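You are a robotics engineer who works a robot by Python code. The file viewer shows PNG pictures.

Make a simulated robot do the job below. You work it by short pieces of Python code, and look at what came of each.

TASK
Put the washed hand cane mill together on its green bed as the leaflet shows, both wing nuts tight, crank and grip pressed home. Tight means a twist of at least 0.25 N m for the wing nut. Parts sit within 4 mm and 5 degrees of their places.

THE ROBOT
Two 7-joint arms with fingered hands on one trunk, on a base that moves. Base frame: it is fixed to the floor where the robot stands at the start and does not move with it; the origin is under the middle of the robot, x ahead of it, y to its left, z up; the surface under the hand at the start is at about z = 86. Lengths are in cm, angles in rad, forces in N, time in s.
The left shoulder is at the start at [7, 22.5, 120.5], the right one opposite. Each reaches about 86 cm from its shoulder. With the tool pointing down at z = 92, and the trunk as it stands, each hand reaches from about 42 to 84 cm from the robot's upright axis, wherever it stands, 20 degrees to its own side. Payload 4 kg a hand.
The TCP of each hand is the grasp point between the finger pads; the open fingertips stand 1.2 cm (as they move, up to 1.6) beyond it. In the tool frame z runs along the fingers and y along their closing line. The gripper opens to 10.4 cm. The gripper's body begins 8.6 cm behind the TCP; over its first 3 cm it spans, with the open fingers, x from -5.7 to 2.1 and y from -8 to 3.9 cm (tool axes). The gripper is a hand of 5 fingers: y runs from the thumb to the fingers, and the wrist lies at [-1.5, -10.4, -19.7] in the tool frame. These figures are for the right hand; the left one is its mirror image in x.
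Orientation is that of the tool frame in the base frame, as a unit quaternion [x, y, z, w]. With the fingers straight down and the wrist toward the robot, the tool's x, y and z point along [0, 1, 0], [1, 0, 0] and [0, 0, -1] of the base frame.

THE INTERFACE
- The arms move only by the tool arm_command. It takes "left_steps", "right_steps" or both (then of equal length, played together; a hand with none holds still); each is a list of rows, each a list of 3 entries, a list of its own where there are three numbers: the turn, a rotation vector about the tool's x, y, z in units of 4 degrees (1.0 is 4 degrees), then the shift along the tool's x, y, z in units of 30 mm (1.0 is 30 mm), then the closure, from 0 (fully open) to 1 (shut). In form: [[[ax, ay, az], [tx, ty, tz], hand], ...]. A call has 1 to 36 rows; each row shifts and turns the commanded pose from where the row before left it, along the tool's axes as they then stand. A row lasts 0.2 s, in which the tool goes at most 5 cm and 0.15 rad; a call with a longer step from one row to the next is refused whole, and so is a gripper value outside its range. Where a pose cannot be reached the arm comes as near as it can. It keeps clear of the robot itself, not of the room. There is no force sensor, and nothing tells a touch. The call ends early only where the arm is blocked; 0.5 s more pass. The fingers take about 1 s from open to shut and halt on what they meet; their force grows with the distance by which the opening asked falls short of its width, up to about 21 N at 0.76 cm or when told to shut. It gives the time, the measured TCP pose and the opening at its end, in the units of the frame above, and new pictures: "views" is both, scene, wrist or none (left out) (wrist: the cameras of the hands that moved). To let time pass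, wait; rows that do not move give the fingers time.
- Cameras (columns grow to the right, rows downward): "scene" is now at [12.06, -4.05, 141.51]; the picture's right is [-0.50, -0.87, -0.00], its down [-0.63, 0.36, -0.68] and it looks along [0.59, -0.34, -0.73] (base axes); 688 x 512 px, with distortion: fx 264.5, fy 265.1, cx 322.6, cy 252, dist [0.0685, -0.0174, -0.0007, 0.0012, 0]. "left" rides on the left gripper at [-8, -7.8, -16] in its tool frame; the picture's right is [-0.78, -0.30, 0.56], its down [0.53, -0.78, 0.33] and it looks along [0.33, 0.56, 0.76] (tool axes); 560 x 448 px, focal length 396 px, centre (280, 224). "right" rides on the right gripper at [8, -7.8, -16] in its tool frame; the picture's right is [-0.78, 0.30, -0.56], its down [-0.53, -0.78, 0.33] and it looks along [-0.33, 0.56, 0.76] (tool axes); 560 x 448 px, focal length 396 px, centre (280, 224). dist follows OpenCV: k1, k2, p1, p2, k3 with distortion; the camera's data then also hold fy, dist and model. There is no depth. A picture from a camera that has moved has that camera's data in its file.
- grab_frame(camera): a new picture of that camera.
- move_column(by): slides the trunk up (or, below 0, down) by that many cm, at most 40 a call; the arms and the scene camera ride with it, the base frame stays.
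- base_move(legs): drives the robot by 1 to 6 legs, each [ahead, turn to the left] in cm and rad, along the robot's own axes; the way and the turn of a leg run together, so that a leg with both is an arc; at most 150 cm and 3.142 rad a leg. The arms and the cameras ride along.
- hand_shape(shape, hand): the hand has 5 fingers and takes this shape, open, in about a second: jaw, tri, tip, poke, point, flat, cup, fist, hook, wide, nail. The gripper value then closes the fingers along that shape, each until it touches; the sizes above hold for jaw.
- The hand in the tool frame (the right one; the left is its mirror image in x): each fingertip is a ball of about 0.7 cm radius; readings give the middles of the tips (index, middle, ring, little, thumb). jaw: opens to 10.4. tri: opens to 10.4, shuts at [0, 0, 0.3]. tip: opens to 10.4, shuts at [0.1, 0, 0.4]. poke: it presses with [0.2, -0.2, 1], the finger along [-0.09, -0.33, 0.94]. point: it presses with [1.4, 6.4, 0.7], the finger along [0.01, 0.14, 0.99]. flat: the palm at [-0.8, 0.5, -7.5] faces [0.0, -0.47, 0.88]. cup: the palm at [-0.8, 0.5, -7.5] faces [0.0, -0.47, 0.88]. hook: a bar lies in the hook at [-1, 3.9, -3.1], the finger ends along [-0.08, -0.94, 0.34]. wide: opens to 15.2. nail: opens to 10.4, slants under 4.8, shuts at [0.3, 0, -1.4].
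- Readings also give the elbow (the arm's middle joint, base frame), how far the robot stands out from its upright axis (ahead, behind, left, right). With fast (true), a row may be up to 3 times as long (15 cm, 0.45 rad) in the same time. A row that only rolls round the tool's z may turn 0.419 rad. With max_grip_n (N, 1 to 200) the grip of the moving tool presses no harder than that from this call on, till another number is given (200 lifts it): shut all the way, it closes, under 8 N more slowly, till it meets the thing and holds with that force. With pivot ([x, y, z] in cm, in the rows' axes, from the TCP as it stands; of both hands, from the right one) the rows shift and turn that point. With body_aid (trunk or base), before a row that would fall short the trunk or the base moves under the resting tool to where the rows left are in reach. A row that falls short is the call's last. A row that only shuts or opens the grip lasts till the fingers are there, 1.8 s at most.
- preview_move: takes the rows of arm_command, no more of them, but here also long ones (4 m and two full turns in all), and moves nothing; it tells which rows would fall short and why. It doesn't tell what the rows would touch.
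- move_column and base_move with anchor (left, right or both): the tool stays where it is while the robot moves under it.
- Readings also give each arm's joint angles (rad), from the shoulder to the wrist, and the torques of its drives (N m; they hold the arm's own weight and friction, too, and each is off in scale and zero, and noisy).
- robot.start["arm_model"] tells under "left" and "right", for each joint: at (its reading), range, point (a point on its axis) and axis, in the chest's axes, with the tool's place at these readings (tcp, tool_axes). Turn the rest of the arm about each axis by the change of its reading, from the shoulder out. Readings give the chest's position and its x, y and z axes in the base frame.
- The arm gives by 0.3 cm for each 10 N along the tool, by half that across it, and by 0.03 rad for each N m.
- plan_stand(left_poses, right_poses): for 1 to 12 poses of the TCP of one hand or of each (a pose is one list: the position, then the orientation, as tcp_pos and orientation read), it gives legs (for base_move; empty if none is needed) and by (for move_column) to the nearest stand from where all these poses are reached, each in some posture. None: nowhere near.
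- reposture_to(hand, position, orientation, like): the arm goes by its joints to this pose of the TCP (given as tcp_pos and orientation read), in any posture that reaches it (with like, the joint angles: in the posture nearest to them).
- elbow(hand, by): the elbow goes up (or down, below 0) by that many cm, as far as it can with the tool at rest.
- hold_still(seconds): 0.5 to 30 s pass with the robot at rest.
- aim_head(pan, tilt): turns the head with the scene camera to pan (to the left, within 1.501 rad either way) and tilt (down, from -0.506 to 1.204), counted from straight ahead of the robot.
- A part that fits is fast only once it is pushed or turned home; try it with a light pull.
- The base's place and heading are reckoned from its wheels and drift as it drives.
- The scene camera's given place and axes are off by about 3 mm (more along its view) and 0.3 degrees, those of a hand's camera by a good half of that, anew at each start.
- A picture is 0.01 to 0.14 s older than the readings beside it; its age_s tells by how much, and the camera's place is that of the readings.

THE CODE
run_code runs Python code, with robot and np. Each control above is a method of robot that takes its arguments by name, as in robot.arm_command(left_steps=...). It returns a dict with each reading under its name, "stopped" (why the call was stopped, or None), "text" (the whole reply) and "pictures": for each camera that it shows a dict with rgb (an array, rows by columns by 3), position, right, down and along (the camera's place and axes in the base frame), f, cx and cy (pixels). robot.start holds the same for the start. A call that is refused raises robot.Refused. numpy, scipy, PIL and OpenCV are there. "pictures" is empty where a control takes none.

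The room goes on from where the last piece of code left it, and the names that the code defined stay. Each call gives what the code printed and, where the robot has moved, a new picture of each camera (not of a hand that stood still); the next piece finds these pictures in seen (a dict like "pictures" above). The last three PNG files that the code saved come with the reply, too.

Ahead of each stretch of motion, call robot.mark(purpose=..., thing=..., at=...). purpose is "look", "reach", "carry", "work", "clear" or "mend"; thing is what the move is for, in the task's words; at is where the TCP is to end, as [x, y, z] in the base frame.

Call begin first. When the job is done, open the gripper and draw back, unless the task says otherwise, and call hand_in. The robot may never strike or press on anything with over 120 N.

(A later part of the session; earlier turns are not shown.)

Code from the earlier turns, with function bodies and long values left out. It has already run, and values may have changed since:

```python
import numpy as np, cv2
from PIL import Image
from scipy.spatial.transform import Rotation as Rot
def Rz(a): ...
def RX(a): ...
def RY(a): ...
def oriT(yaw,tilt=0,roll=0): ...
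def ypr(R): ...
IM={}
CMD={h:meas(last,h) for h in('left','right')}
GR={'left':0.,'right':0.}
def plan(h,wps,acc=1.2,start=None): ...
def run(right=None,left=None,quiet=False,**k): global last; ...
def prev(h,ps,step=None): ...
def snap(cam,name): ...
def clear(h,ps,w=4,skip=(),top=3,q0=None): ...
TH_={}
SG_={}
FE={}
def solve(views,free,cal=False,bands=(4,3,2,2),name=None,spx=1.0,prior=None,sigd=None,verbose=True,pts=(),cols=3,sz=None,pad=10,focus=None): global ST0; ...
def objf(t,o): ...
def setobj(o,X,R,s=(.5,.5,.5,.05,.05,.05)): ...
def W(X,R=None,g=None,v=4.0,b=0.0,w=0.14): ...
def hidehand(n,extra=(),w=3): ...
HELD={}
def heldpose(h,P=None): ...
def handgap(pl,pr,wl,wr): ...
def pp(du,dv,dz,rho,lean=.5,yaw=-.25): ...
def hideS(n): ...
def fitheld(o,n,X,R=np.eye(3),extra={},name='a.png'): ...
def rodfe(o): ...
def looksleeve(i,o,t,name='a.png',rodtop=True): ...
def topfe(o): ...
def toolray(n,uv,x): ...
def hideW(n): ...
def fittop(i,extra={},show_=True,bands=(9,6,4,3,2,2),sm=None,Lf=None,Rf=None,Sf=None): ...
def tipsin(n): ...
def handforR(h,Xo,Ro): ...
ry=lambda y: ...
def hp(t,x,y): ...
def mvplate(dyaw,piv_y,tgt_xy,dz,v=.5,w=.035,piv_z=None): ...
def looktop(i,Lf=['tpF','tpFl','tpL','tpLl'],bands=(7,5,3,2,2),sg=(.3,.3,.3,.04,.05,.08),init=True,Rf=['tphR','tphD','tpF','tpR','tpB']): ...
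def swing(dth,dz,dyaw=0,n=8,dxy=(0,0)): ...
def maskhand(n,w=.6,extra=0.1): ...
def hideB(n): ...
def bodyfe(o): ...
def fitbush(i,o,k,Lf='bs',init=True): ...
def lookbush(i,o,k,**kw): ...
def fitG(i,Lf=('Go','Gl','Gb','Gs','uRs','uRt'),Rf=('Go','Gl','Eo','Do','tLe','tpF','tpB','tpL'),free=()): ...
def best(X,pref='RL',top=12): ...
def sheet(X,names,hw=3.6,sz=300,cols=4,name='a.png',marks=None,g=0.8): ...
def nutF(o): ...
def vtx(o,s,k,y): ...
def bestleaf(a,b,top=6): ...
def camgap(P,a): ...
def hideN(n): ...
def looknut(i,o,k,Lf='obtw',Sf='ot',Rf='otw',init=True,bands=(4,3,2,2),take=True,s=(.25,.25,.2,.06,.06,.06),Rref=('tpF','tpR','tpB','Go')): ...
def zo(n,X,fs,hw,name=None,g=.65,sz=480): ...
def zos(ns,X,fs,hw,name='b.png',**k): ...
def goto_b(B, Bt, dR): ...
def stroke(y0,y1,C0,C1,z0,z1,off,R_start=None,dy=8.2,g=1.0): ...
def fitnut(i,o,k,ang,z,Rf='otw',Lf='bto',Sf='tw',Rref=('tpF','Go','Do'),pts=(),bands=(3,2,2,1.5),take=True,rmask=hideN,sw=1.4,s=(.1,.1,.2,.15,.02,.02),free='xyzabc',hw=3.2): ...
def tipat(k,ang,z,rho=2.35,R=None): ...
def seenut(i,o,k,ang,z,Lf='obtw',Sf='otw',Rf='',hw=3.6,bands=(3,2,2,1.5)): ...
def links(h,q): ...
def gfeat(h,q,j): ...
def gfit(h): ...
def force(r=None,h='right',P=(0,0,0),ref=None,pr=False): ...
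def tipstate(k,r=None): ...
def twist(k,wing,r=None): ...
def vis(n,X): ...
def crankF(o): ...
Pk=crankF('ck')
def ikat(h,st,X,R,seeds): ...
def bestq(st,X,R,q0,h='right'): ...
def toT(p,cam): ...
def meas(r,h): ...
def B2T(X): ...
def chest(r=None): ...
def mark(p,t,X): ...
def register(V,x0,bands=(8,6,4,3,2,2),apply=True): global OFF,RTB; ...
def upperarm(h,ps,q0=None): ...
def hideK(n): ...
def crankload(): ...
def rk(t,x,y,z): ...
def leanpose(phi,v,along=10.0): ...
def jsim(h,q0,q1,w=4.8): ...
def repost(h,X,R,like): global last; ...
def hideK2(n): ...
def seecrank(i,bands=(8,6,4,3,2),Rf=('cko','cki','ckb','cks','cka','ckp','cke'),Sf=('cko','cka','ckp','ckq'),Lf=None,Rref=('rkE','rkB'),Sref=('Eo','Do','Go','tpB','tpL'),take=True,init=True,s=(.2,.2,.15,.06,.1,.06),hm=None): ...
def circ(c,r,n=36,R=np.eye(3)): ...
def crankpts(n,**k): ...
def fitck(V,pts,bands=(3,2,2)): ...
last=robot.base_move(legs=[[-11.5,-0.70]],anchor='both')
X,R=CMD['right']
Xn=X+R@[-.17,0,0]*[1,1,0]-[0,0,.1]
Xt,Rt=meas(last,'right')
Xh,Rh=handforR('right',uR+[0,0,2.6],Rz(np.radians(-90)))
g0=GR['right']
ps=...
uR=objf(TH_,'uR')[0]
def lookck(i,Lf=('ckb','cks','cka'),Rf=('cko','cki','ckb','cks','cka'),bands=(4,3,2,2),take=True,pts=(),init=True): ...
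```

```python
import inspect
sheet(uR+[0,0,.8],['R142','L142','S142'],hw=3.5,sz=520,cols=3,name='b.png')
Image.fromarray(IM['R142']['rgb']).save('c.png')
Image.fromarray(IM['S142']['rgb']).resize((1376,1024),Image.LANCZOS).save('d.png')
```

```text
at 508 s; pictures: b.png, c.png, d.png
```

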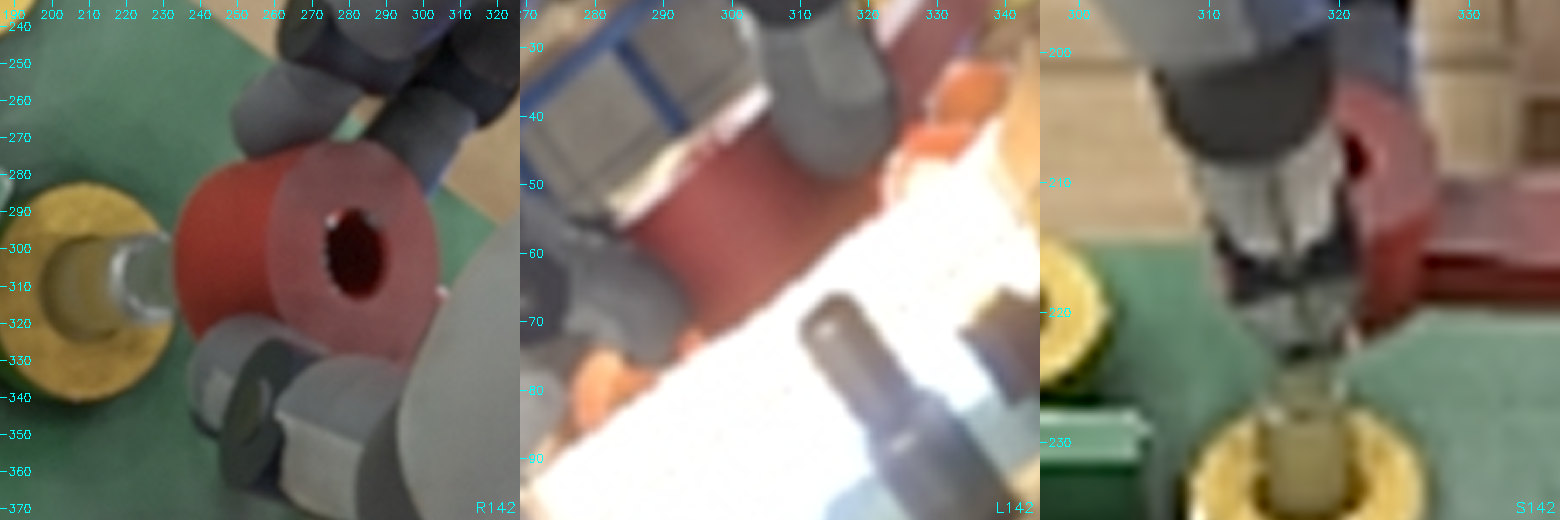

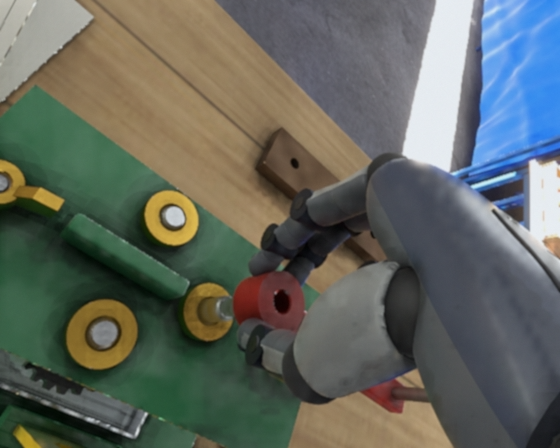

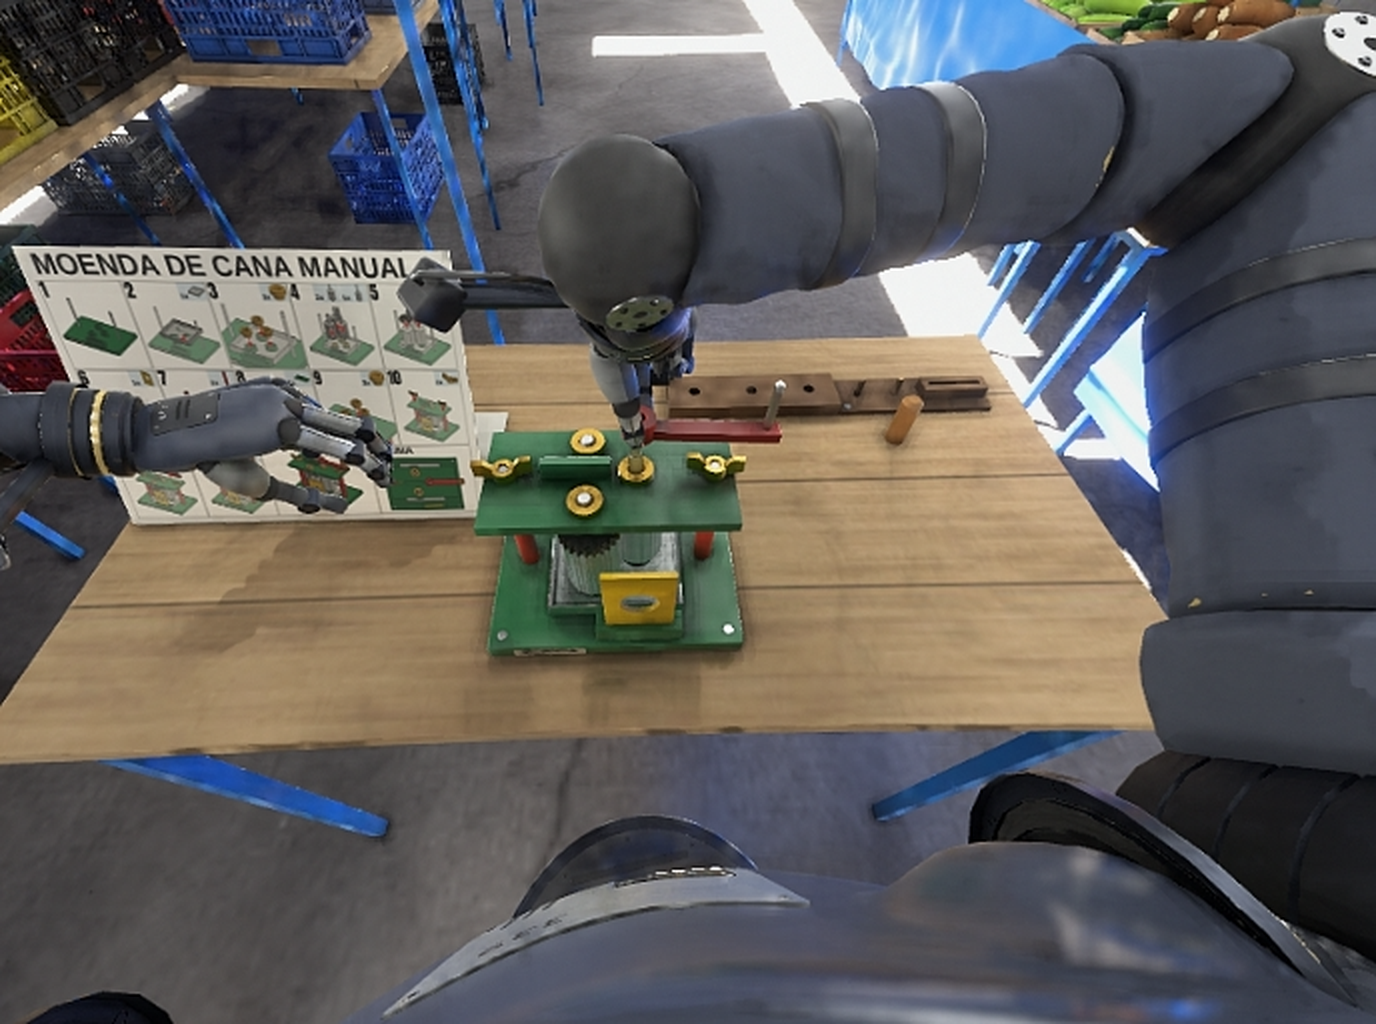

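```python
Xo,Ro=objf(TH_,'ck'); print(Ro)
B=Pk(TH_,0,0,-2); ax=Ro[:,2]; print('hub axis',ax)
# desired hub axis: slightly over-corrected
dR=Rot.from_rotvec(np.radians([-4.2,0,0])).as_matrix()
ax2=dR@ax; print(ax2)
dR=Rot.from_rotvec([0,-0.6*ax2[0],0]).as_matrix()@dR; print(dR@ax)
X,R=goto_b(B,uR+[0,0.02,0.15],dR); print(X,ypr(R))
ps=plan('right',[W(X,R,v=.6,w=.06)]); print(len(ps)); prev('right',ps)
mark('carry','crank',X)
run(right=ps); print(force())
lookck(143)
sheet(uR+[0,0,.8],['R143','L143','S143'],hw=3.5,sz=520,cols=3,name='b.png')
```

```text
[[ 0.02  1.    0.05]
 [-1.    0.02 -0.05]
 [-0.05 -0.04  1.  ]]
hub axis [ 0.05 -0.05  1.  ]
[0.05 0.02 1.  ]
[0.02 0.02 1.  ]
[ 59.61 -20.22 108.82] [ 0.17 -1.02 -9.95]
2
right 2 rows: ['every row is in reach']
right X [ 59.55 -20.31 108.71] ypr [ 0.3  -1.15 -9.78] err [-0.06 -0.09 -0.11] [0.17 0.13 0.13] w 1.88 q [ 1.97  0.41 -1.68  2.11  1.34 -1.74  1.75]
t 508.5 chest [ 14.56 -21.54 120.43] stopped None
[ 0.43 -0.09  1.37]
ckx=59.287(0.031) cky=-20.567(0.036) ckz=109.343(0.035) cka=-1.480(0.007) ckb=0.006(0.007) ckc=0.027(0.021)
   R143 d [-0.15  0.05  0.13] [0.03 0.13 0.02] mad 0.36 cko:0/28 cki:3/14 ckb:5/12 cks:0/10 cka:1/28 Eo:40/40 Do:40/40 Go:34/40 tpF:6/30
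   S143 d [0.01 0.03 0.02] [-0.01 -0.    0.01] mad 0.15 cko:3/28 cka:27/28 ckp:15/16 cke:2/6 Eo:40/40 Do:38/40 Go:38/40 n1o:24/24 n1t:25/26 tpF:30/30 tpL:19/20 sFL:20/20 sFR:20/20
   L143 d [0.03 0.05 0.04] [ 0.04  0.08 -0.08] mad 0.30 ckb:10/12 cks:5/10 cka:11/28 Eo:38/40 n2t:22/26 tpF:30/30 tpFl:26/30 tpL:15/20 sFL:9/20 sBL:20/20
yaw,droop,roll [-84.77   0.36   1.54] held [-0.36 -0.28 -0.57] bottom-tip [-0.11  0.07  0.19] end z 107.26519415806852
at 508 s; pictures: scene, right, a.png, b.png
```

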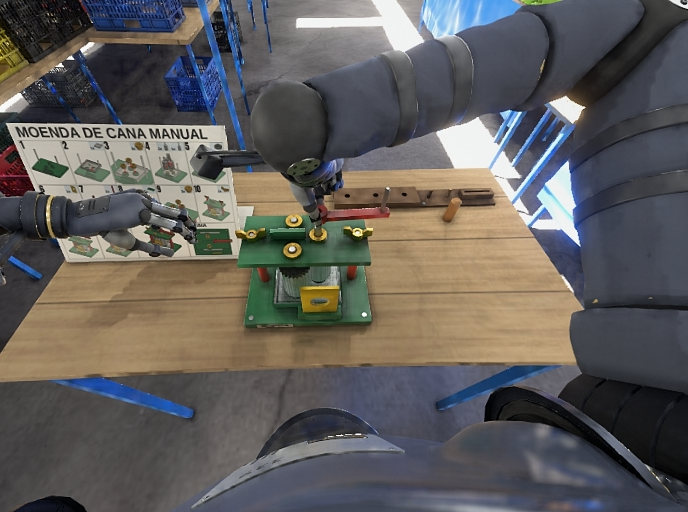

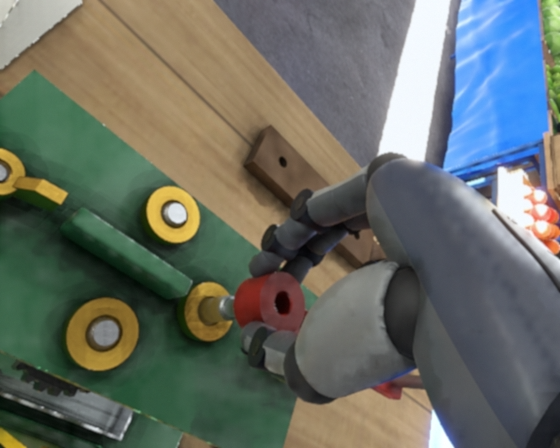

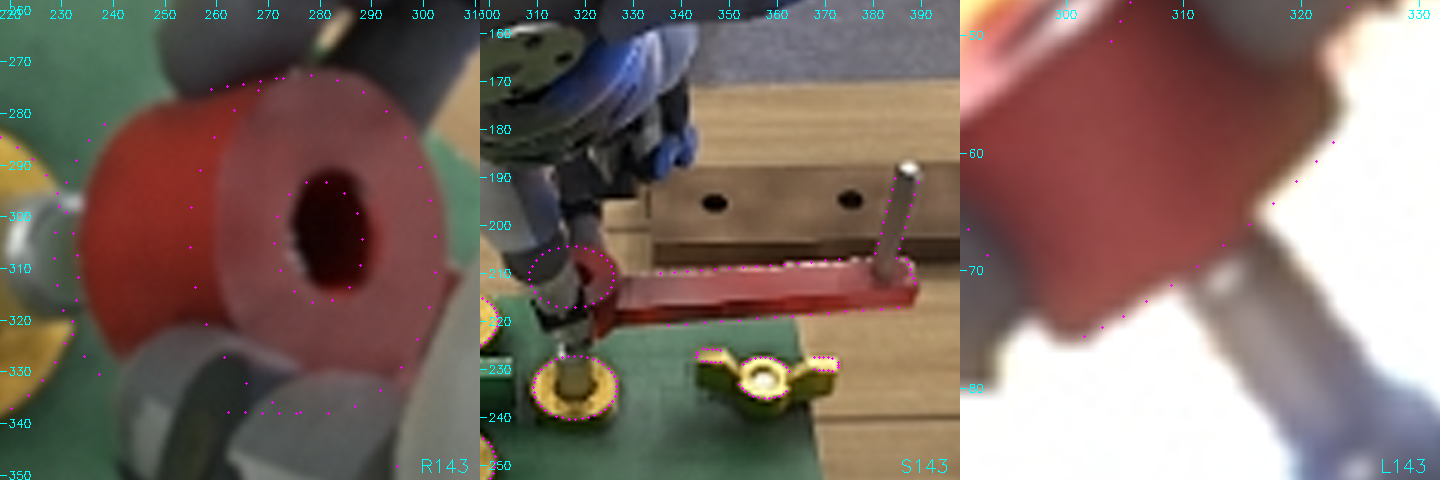

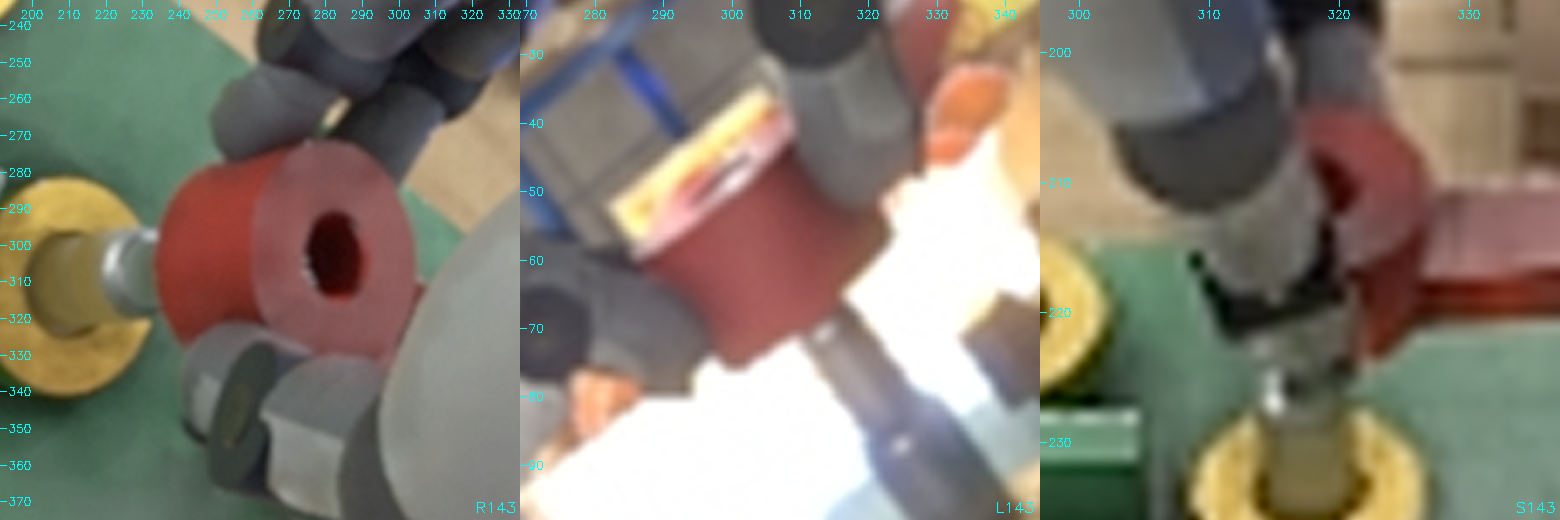

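```python
print({k:round(v,3) for k,v in TH_.items() if k.startswith('ck')})
setobj('ck',np.array([59.4,-20.8,109.35]),Rot.from_euler('ZYX',[-85.5,0,0],degrees=True).as_matrix(),s=(.3,.3,.3,.08,.1,.08))
lookck(143,take=False,init=False,bands=(6,5,4,3,2,2))
```

```text
{'ckx': 59.287, 'cky': -20.567, 'ckz': 109.343, 'cka': -1.48, 'ckb': 0.006, 'ckc': 0.027}
ckx=59.464(0.031) cky=-20.770(0.031) ckz=109.301(0.034) cka=-1.479(0.008) ckb=0.011(0.006) ckc=-0.021(0.018)
   R143 d [-0.15  0.06  0.13] [0.02 0.12 0.02] mad 0.38 cko:9/28 cki:6/14 ckb:2/12 cks:1/10 cka:0/28 Eo:40/40 Do:40/40 Go:33/40 tpF:5/30
   S143 d [0.02 0.03 0.01] [-0.01 -0.01 -0.  ] mad 0.15 cko:7/28 cka:27/28 ckp:11/16 cke:6/6 Eo:40/40 Do:38/40 Go:37/40 n1o:24/24 n1t:25/26 tpF:30/30 tpL:19/20 sFL:20/20 sFR:20/20
   L143 d [0.03 0.05 0.04] [ 0.04  0.07 -0.08] mad 0.29 ckb:10/12 cks:4/10 cka:11/28 Eo:38/40 n2t:22/26 tpF:30/30 tpFl:26/30 tpL:15/20 sFL:9/20 sBL:20/20
yaw,droop,roll [-84.75   0.62  -1.18] held [-0.56 -0.1  -0.5 ] bottom-tip [-0.03 -0.13  0.15] end z 107.16656319014659
at 508 s; pictures: a.png
```

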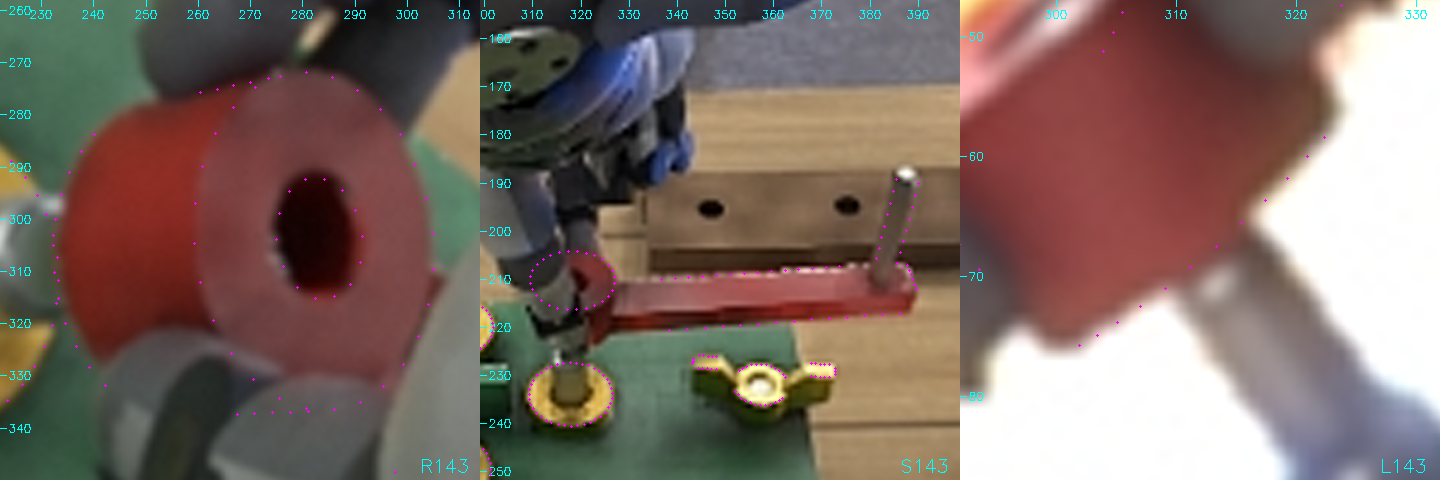

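```python
zos(['R143','L143','S143'],uR+[0,0,.6],['uRe','uRs','uRt','cko','ckb','cki','cks','Go'],3.0,name='b.png')
```

```text
at 508 s; pictures: b.png
```

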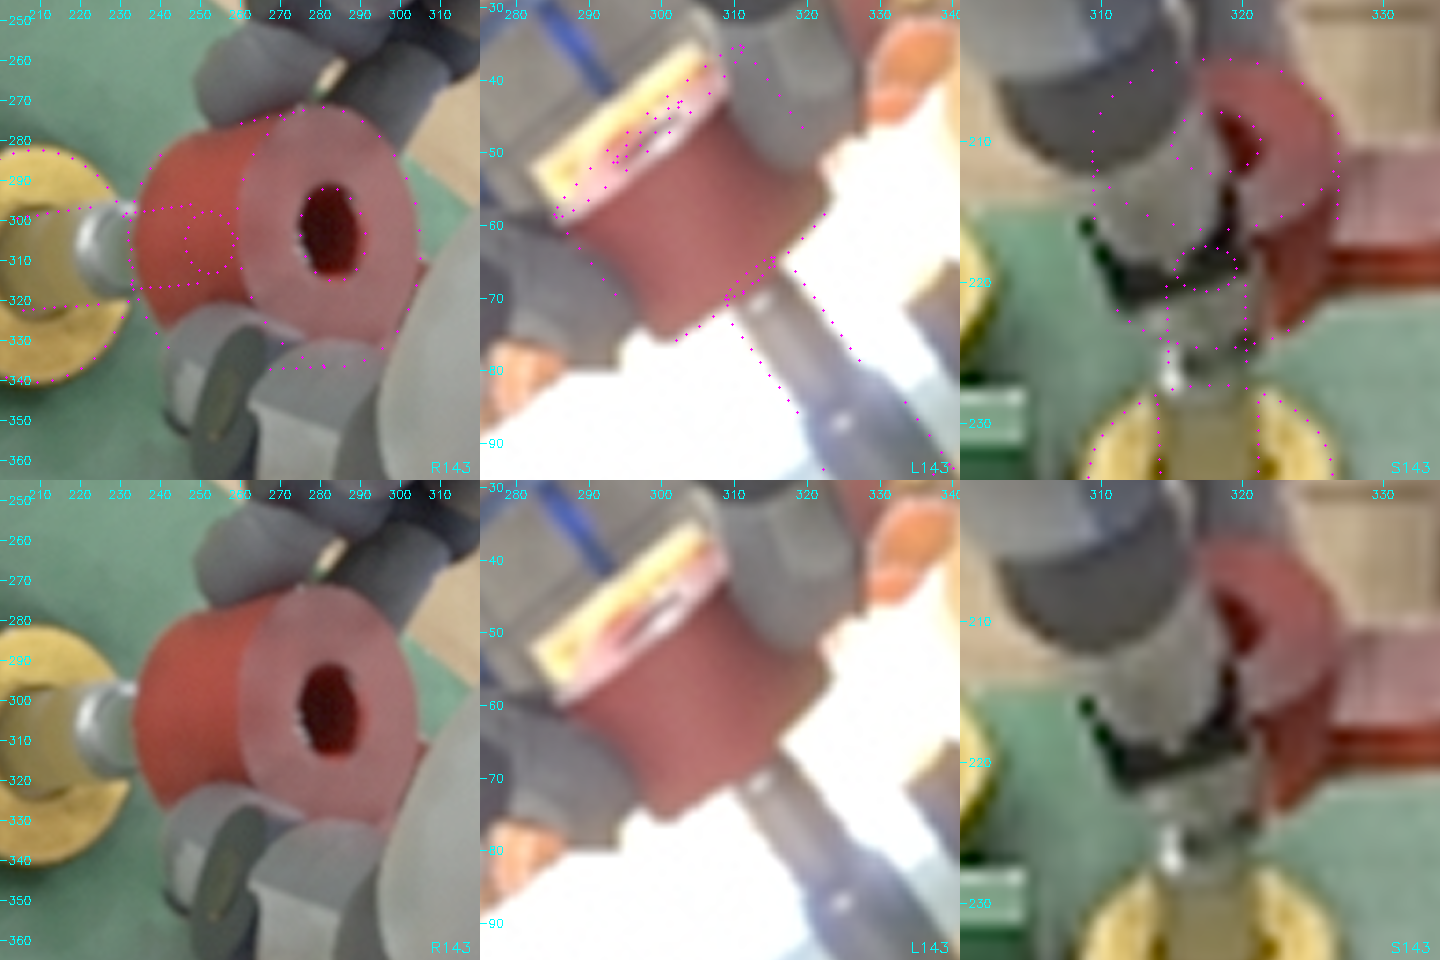

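```python
B=Pk(TH_,0,0,-2)+[0,-.03,0]
dR=Rot.from_rotvec(np.radians([-1.2,0,0])).as_matrix()@Rot.from_rotvec(np.radians([0,0,-4.5])).as_matrix()
X,R=goto_b(B,uR+[0,0.0,0.1],dR); print(X,ypr(R))
ps=plan('right',[W(X,R,v=.5,w=.08),W(X+[0,0,-.9],v=.35)]); print(len(ps)); prev('right',ps)
mark('work','crank',X+[0,0,-.9])
run(right=ps); print(force())
lookck(144,bands=(6,5,4,3,2,2))
zos(['R144','L144','S144'],uR+[0,0,0],['uRe','uRs','uRt','cko','ckb','cki','cks','Go'],3.0,name='b.png')
```

```text
[ 59.67 -20.04 108.76] [ -4.35  -0.93 -11.15]
4
right 4 rows: ['every row is in reach']
right X [ 59.64 -20.1  107.95] ypr [ -4.27  -0.97 -11.31] err [-0.03 -0.06  0.09] [-0.16  0.05  0.09] w 1.97 q [ 2.    0.35 -1.75  2.08  1.38 -1.74  1.84]
t 509.6 chest [ 14.63 -21.56 120.52] stopped None
[-1.01 -0.64  2.88]
ckx=59.416(0.027) cky=-20.539(0.033) ckz=108.293(0.035) cka=-1.559(0.013) ckb=-0.025(0.011) ckc=0.016(0.020)
   R144 d [-0.03  0.06  0.12] [ 0.03  0.02 -0.  ] mad 0.36 cko:11/28 cki:9/14 ckb:3/12 cks:0/10 cka:0/28 Eo:40/40 Do:40/40 Go:26/40 tpF:15/30
   S144 d [0.01 0.02 0.02] [-0.02 -0.01  0.01] mad 0.18 cko:9/28 cka:15/28 ckp:12/16 cke:0/6 Eo:40/40 Do:34/40 Go:35/40 n1o:24/24 n1t:24/26 tpF:27/30 tpL:18/20 sFL:20/20 sFR:20/20
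   L144 d [ 0.05 -0.06  0.05] [-0.06  0.03  0.  ] mad 0.28 ckb:12/12 cks:2/10 cka:6/28 Eo:39/40 n2t:23/26 tpF:30/30 tpFl:27/30 tpL:14/20 sFL:9/20 sBL:20/20
yaw,droop,roll [-89.31  -1.44   0.89] held [-0.51 -0.2  -0.24] bottom-tip [ 0.    0.03 -0.85] end z 106.60875848209015
at 510 s; pictures: scene, right, a.png, b.png
```

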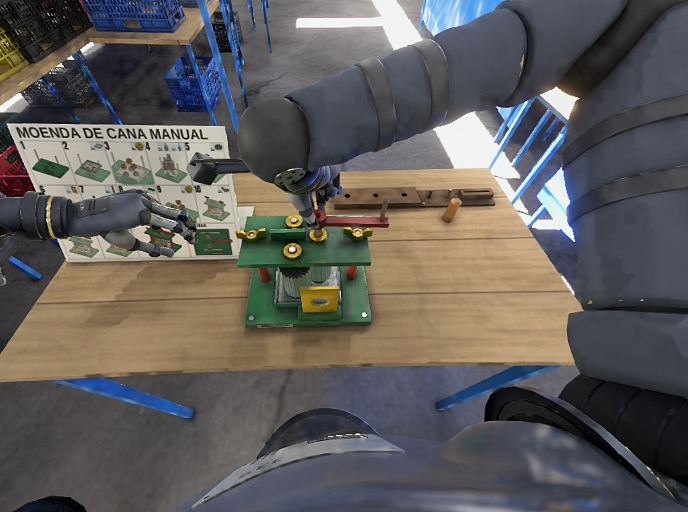

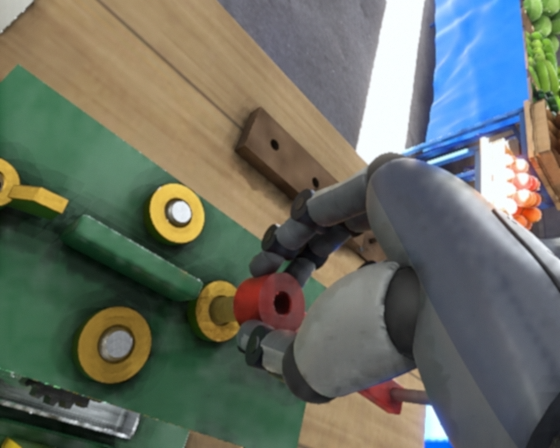

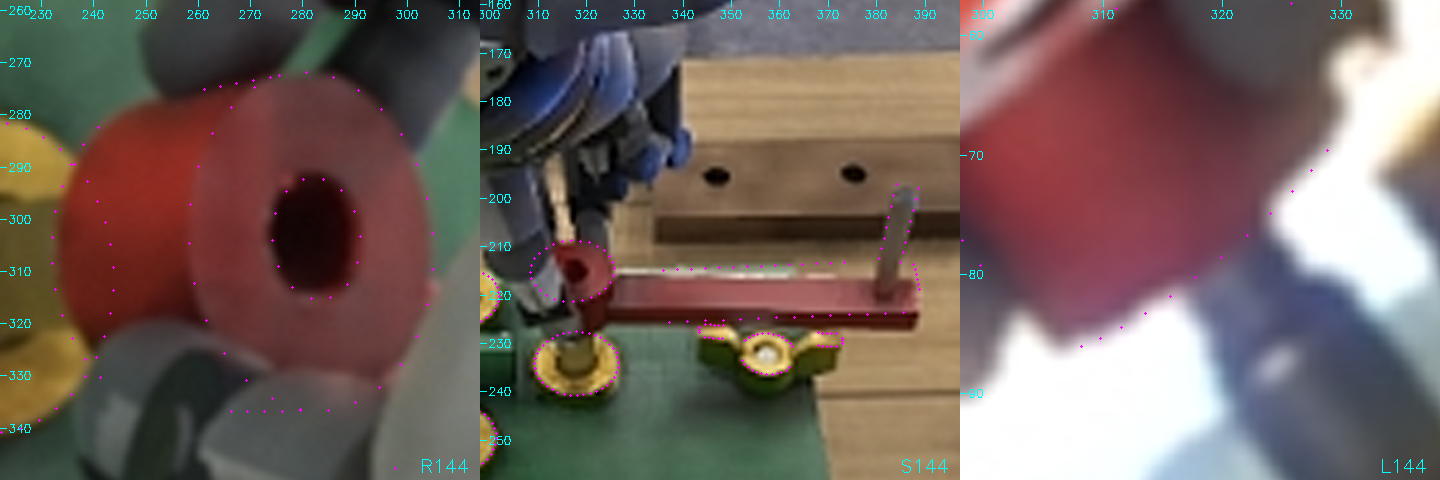

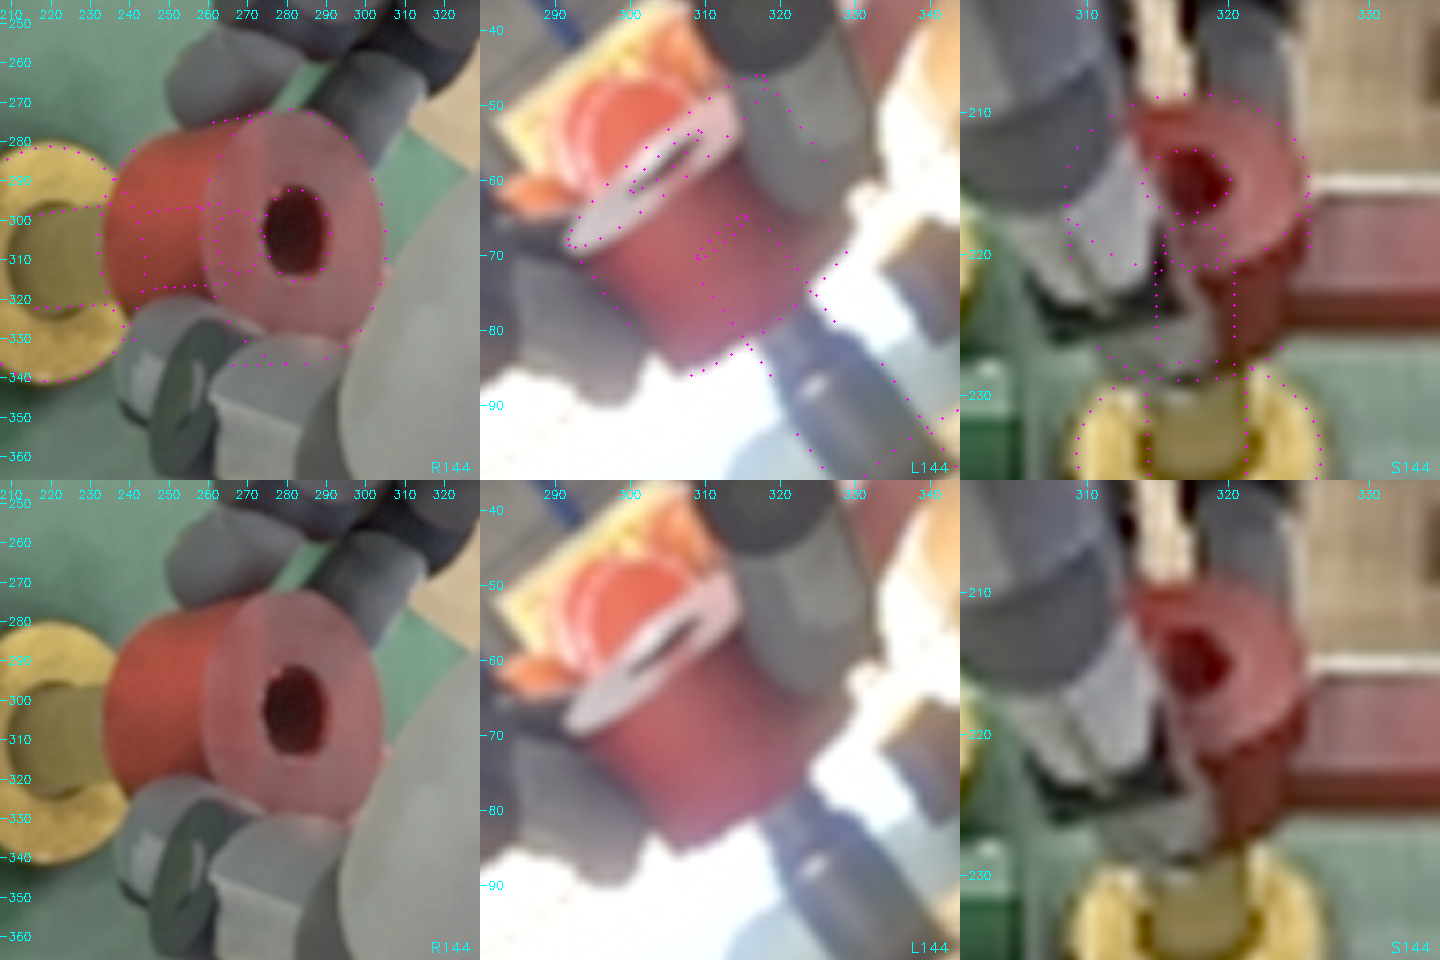

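```python
setobj('ck',np.array([59.44,-20.6,108.35]),Rot.from_euler('ZYX',[-92,0.5,0],degrees=True).as_matrix(),s=(.3,.3,.3,.08,.1,.08))
lookck(144,take=False,init=False,bands=(4,3,2,2))
Image.fromarray(IM['L144']['rgb']).resize((1120,896)).save('c.png')
```

```text
ckx=59.409(0.029) cky=-20.503(0.032) ckz=108.321(0.033) cka=-1.636(0.006) ckb=-0.035(0.006) ckc=-0.010(0.020)
   R144 d [-0.04  0.06  0.13] [0.03 0.02 0.01] mad 0.33 cko:8/28 cki:9/14 ckb:4/12 cks:1/10 cka:4/28 Eo:40/40 Do:40/40 Go:24/40 tpF:15/30
   S144 d [ 0.02  0.02 -0.02] [-0.02 -0.01  0.01] mad 0.20 cko:9/28 cka:26/28 ckp:4/16 cke:0/6 Eo:40/40 Do:34/40 Go:35/40 n1o:24/24 n1t:24/26 tpF:27/30 tpL:18/20 sFL:20/20 sFR:20/20
   L144 d [ 0.05 -0.06  0.05] [-0.05  0.02 -0.02] mad 0.26 ckb:12/12 cks:4/10 cka:17/28 Eo:39/40 n2t:22/26 tpF:30/30 tpFl:27/30 tpL:14/20 sFL:9/20 sBL:20/20
yaw,droop,roll [-93.76  -2.    -0.59] held [-0.48 -0.21 -0.28] bottom-tip [-0.06  0.05 -0.83] end z 106.7591355503101
at 510 s; pictures: a.png, c.png
```

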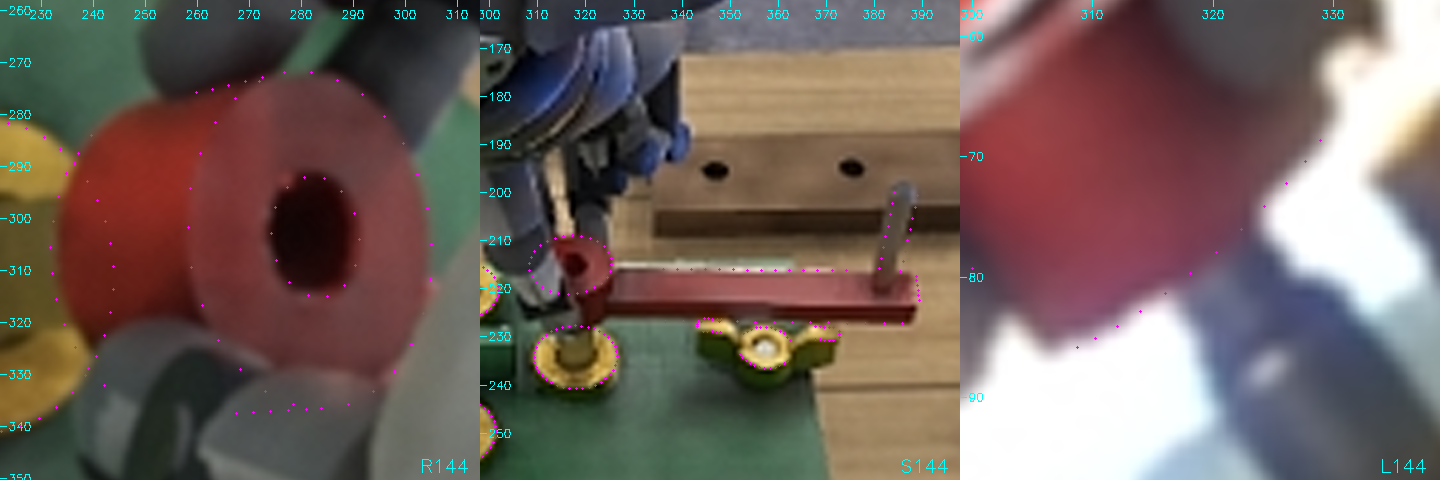

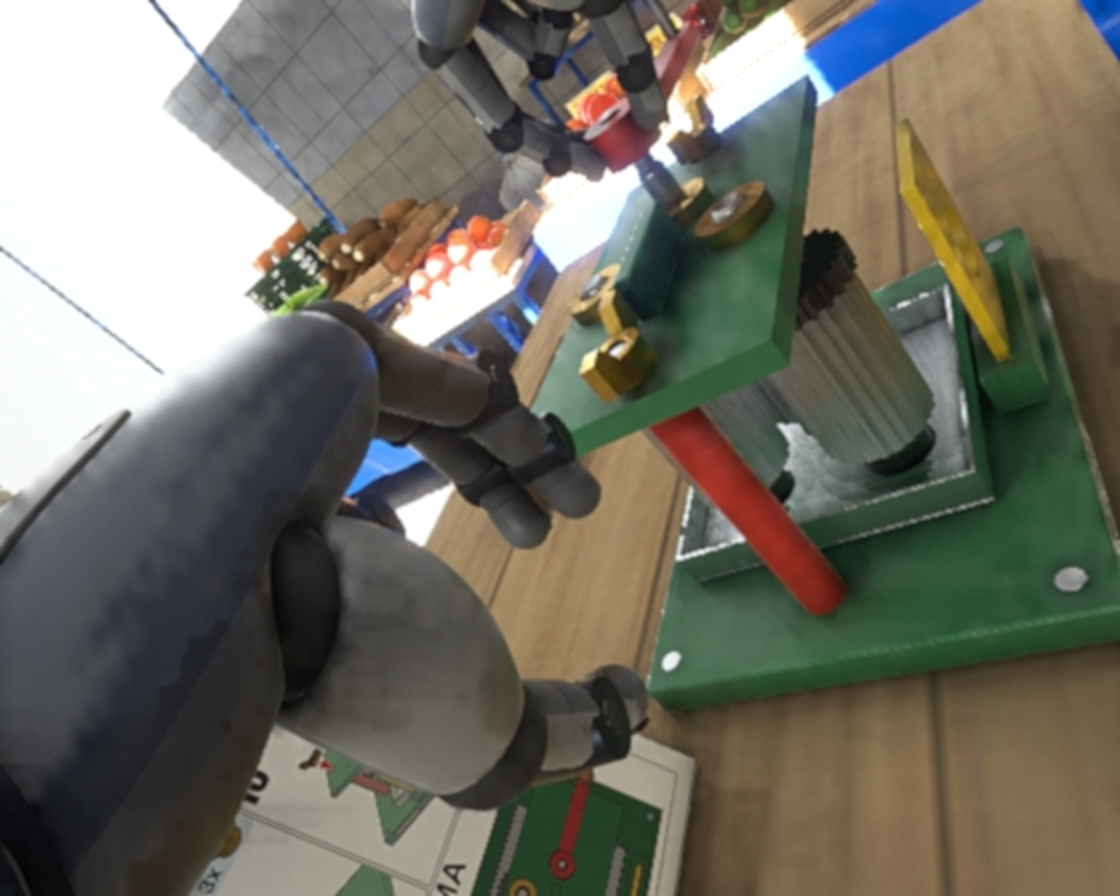

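```python
B=np.array([uR[0],uR[1],106.3])
dR=Rot.from_rotvec(np.radians([0.8,0,0])).as_matrix()@Rot.from_rotvec(np.radians([0,0,2.0])).as_matrix()
X,R=goto_b(B,B+[0,-.02,-1.0],dR); print(X,ypr(R))
ps=plan('right',[W(X,R,v=.35)]); print(len(ps)); prev('right',ps)
mark('work','crank',X)
run(right=ps); print(force())
setobj('ck',np.array([59.44,-20.6,107.4]),Rot.from_euler('ZYX',[-91,0,0],degrees=True).as_matrix(),s=(.3,.3,.3,.08,.1,.08))
lookck(145,init=False,bands=(6,5,4,3,2,2))
zos(['R145','L145','S145'],uR+[0,0,-.5],['uRe','uRs','uRt','cko','ckb','cki','cks','Go'],3.0,name='b.png')
```

```text
[ 59.65 -20.08 106.87] [ -2.34  -0.96 -10.35]
3
right 3 rows: ['every row is in reach']
right X [ 59.6  -20.25 106.88] ypr [ -2.46  -0.9  -10.23] err [-0.05 -0.17  0.01] [ 0.12 -0.07 -0.12] w 1.98 q [ 1.98  0.37 -1.76  2.1   1.34 -1.71  1.84]
t 510.6 chest [ 14.6  -21.61 120.53] stopped None
[-0.83  0.22  5.23]
ckx=59.347(0.031) cky=-20.545(0.031) ckz=107.473(0.034) cka=-1.610(0.006) ckb=0.005(0.006) ckc=-0.012(0.019)
   R145 d [-0.02  0.08  0.07] [0.04 0.01 0.05] mad 0.30 cko:8/28 cki:8/14 ckb:2/12 cks:2/10 cka:4/28 Eo:40/40 Do:40/40 Go:18/40 tpF:11/30
   S145 d [ 0.03  0.03 -0.02] [-0.02 -0.03  0.  ] mad 0.26 cko:7/28 cka:26/28 ckp:11/16 cke:4/6 Eo:40/40 Do:36/40 Go:28/40 n1o:13/24 n1t:16/26 tpF:27/30 tpL:16/20 sFL:20/20 sFR:20/20
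   L145 d [ 0.05 -0.06  0.04] [-0.07  0.04 -0.03] mad 0.28 ckb:12/12 cks:4/10 cka:17/28 Eo:37/40 n2t:24/26 tpF:30/30 tpFl:26/30 tpL:14/20 sFL:8/20 sBL:20/20
yaw,droop,roll [-92.24   0.3   -0.69] held [-0.4  -0.25 -0.53] bottom-tip [-0.12  0.09 -1.68] end z 105.40868672057246
at 511 s; pictures: scene, right, a.png, b.png
```

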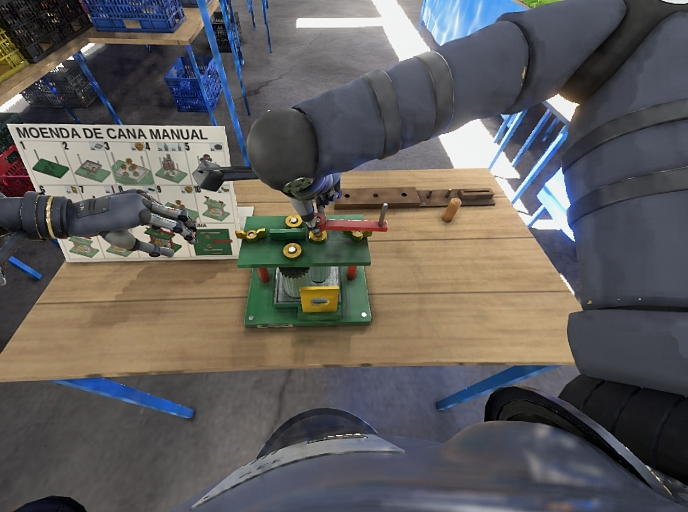

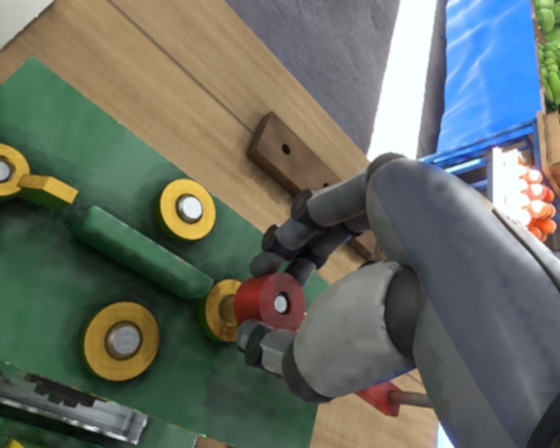

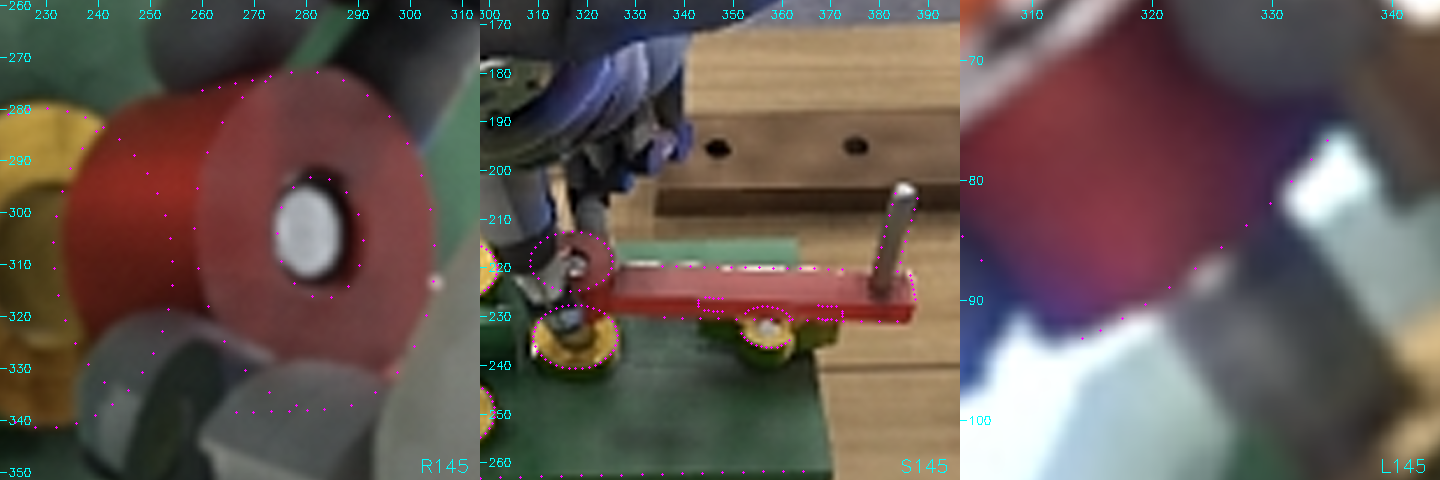

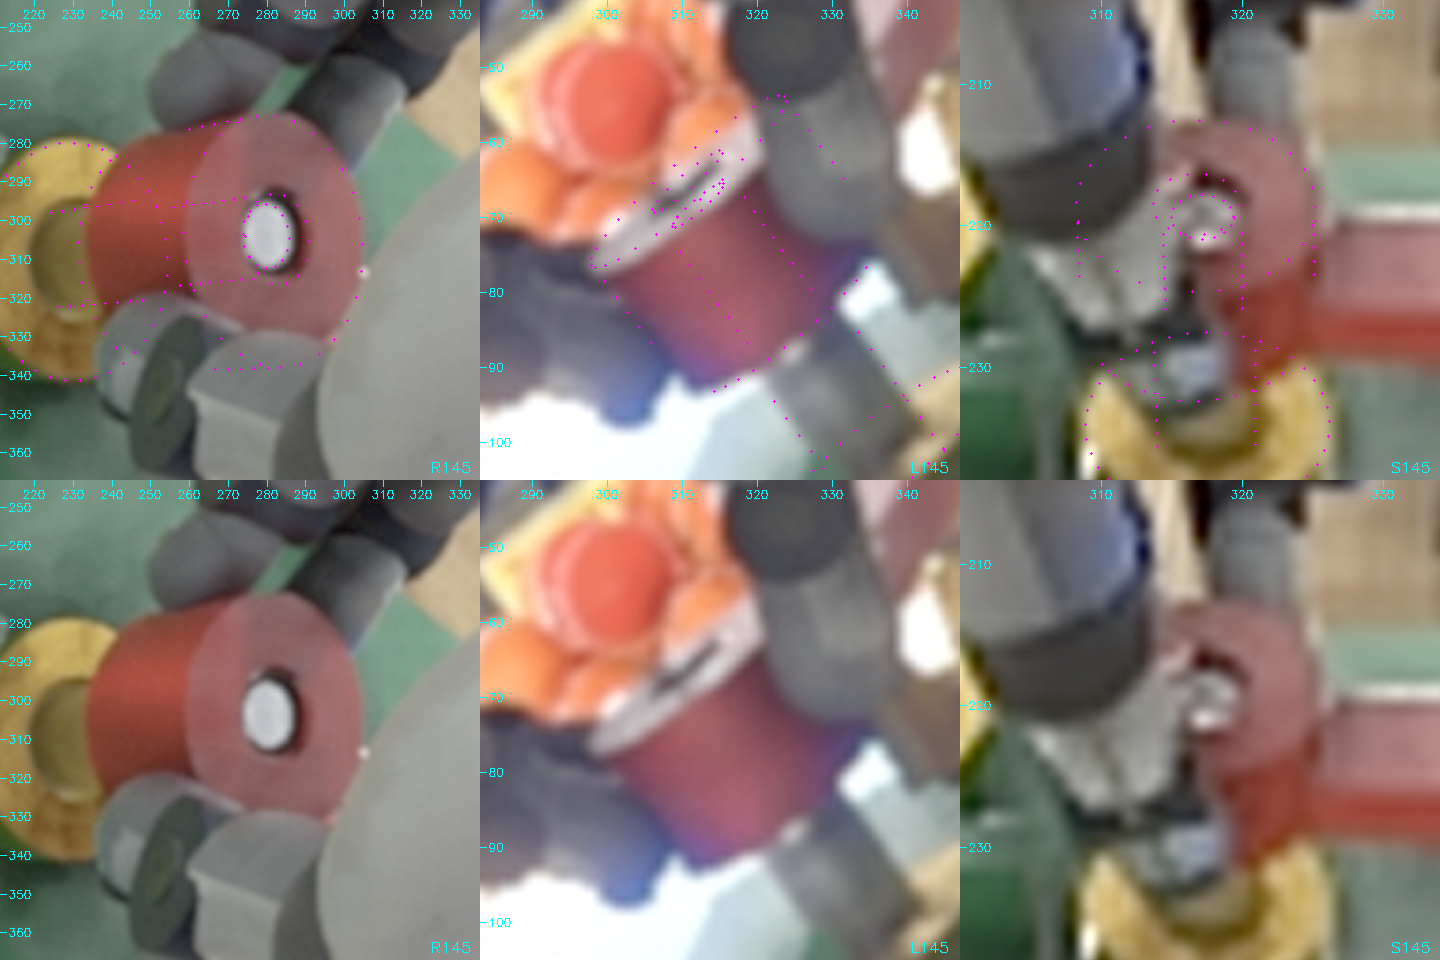

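```python
B=np.array([uR[0],uR[1],105.4])
dR=Rot.from_rotvec(np.radians([0,0,1.6])).as_matrix()
X,R=goto_b(B,B+[0.04,0,-.7],dR); print(X,ypr(R))
ps=plan('right',[W(X,R,v=.3)]); print(len(ps))
mark('work','crank',X)
run(right=ps); print(force())
setobj('ck',np.array([59.44,-20.6,107.2]),Rot.from_euler('ZYX',[-91,0,0],degrees=True).as_matrix(),s=(.3,.3,.3,.08,.1,.08))
lookck(146,init=False,bands=(6,5,4,3,2,2))
zos(['R146','L146','S146'],uR+[0,0,-.8],['uRe','uRs','uRt','cko','ckb','cki','cks','Go'],3.0,name='b.png')
```

```text
[ 59.68 -20.07 106.17] [ -0.74  -0.96 -10.35]
3
right X [ 59.59 -20.22 106.72] ypr [ -0.96  -0.91 -10.02] err [-0.09 -0.15  0.55] [ 0.33 -0.06 -0.22] w 1.98 q [ 1.97  0.38 -1.76  2.11  1.32 -1.69  1.81]
t 511.5 chest [ 14.42 -21.57 120.52] stopped None
[-0.79 -0.77 15.29]
ckx=59.382(0.030) cky=-20.519(0.031) ckz=107.475(0.034) cka=-1.612(0.006) ckb=0.002(0.006) ckc=-0.033(0.018)
   R146 d [-0.12  0.13 -0.01] [0.06 0.1  0.07] mad 0.29 cko:8/28 cki:8/14 ckb:3/12 cks:2/10 cka:5/28 Eo:39/40 Do:40/40 Go:17/40 tpF:10/30
   S146 d [ 0.02  0.03 -0.03] [-0.01 -0.02  0.01] mad 0.23 cko:8/28 cka:23/28 ckp:11/16 cke:3/6 Eo:40/40 Do:36/40 Go:29/40 n1o:10/24 n1t:10/26 tpF:29/30 tpL:17/20 sFL:20/20 sFR:20/20
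   L146 d [-0.03 -0.03  0.02] [-0.02  0.1  -0.06] mad 0.29 ckb:11/12 cks:6/10 cka:16/28 Eo:37/40 n2t:24/26 tpF:30/30 tpFl:27/30 tpL:14/20 sFL:13/20 sBL:20/20
yaw,droop,roll [-92.34   0.1   -1.9 ] held [-0.43 -0.22 -0.69] bottom-tip [-0.13  0.11 -1.67] end z 105.45344647409341
at 512 s; pictures: scene, a.png, b.png
```

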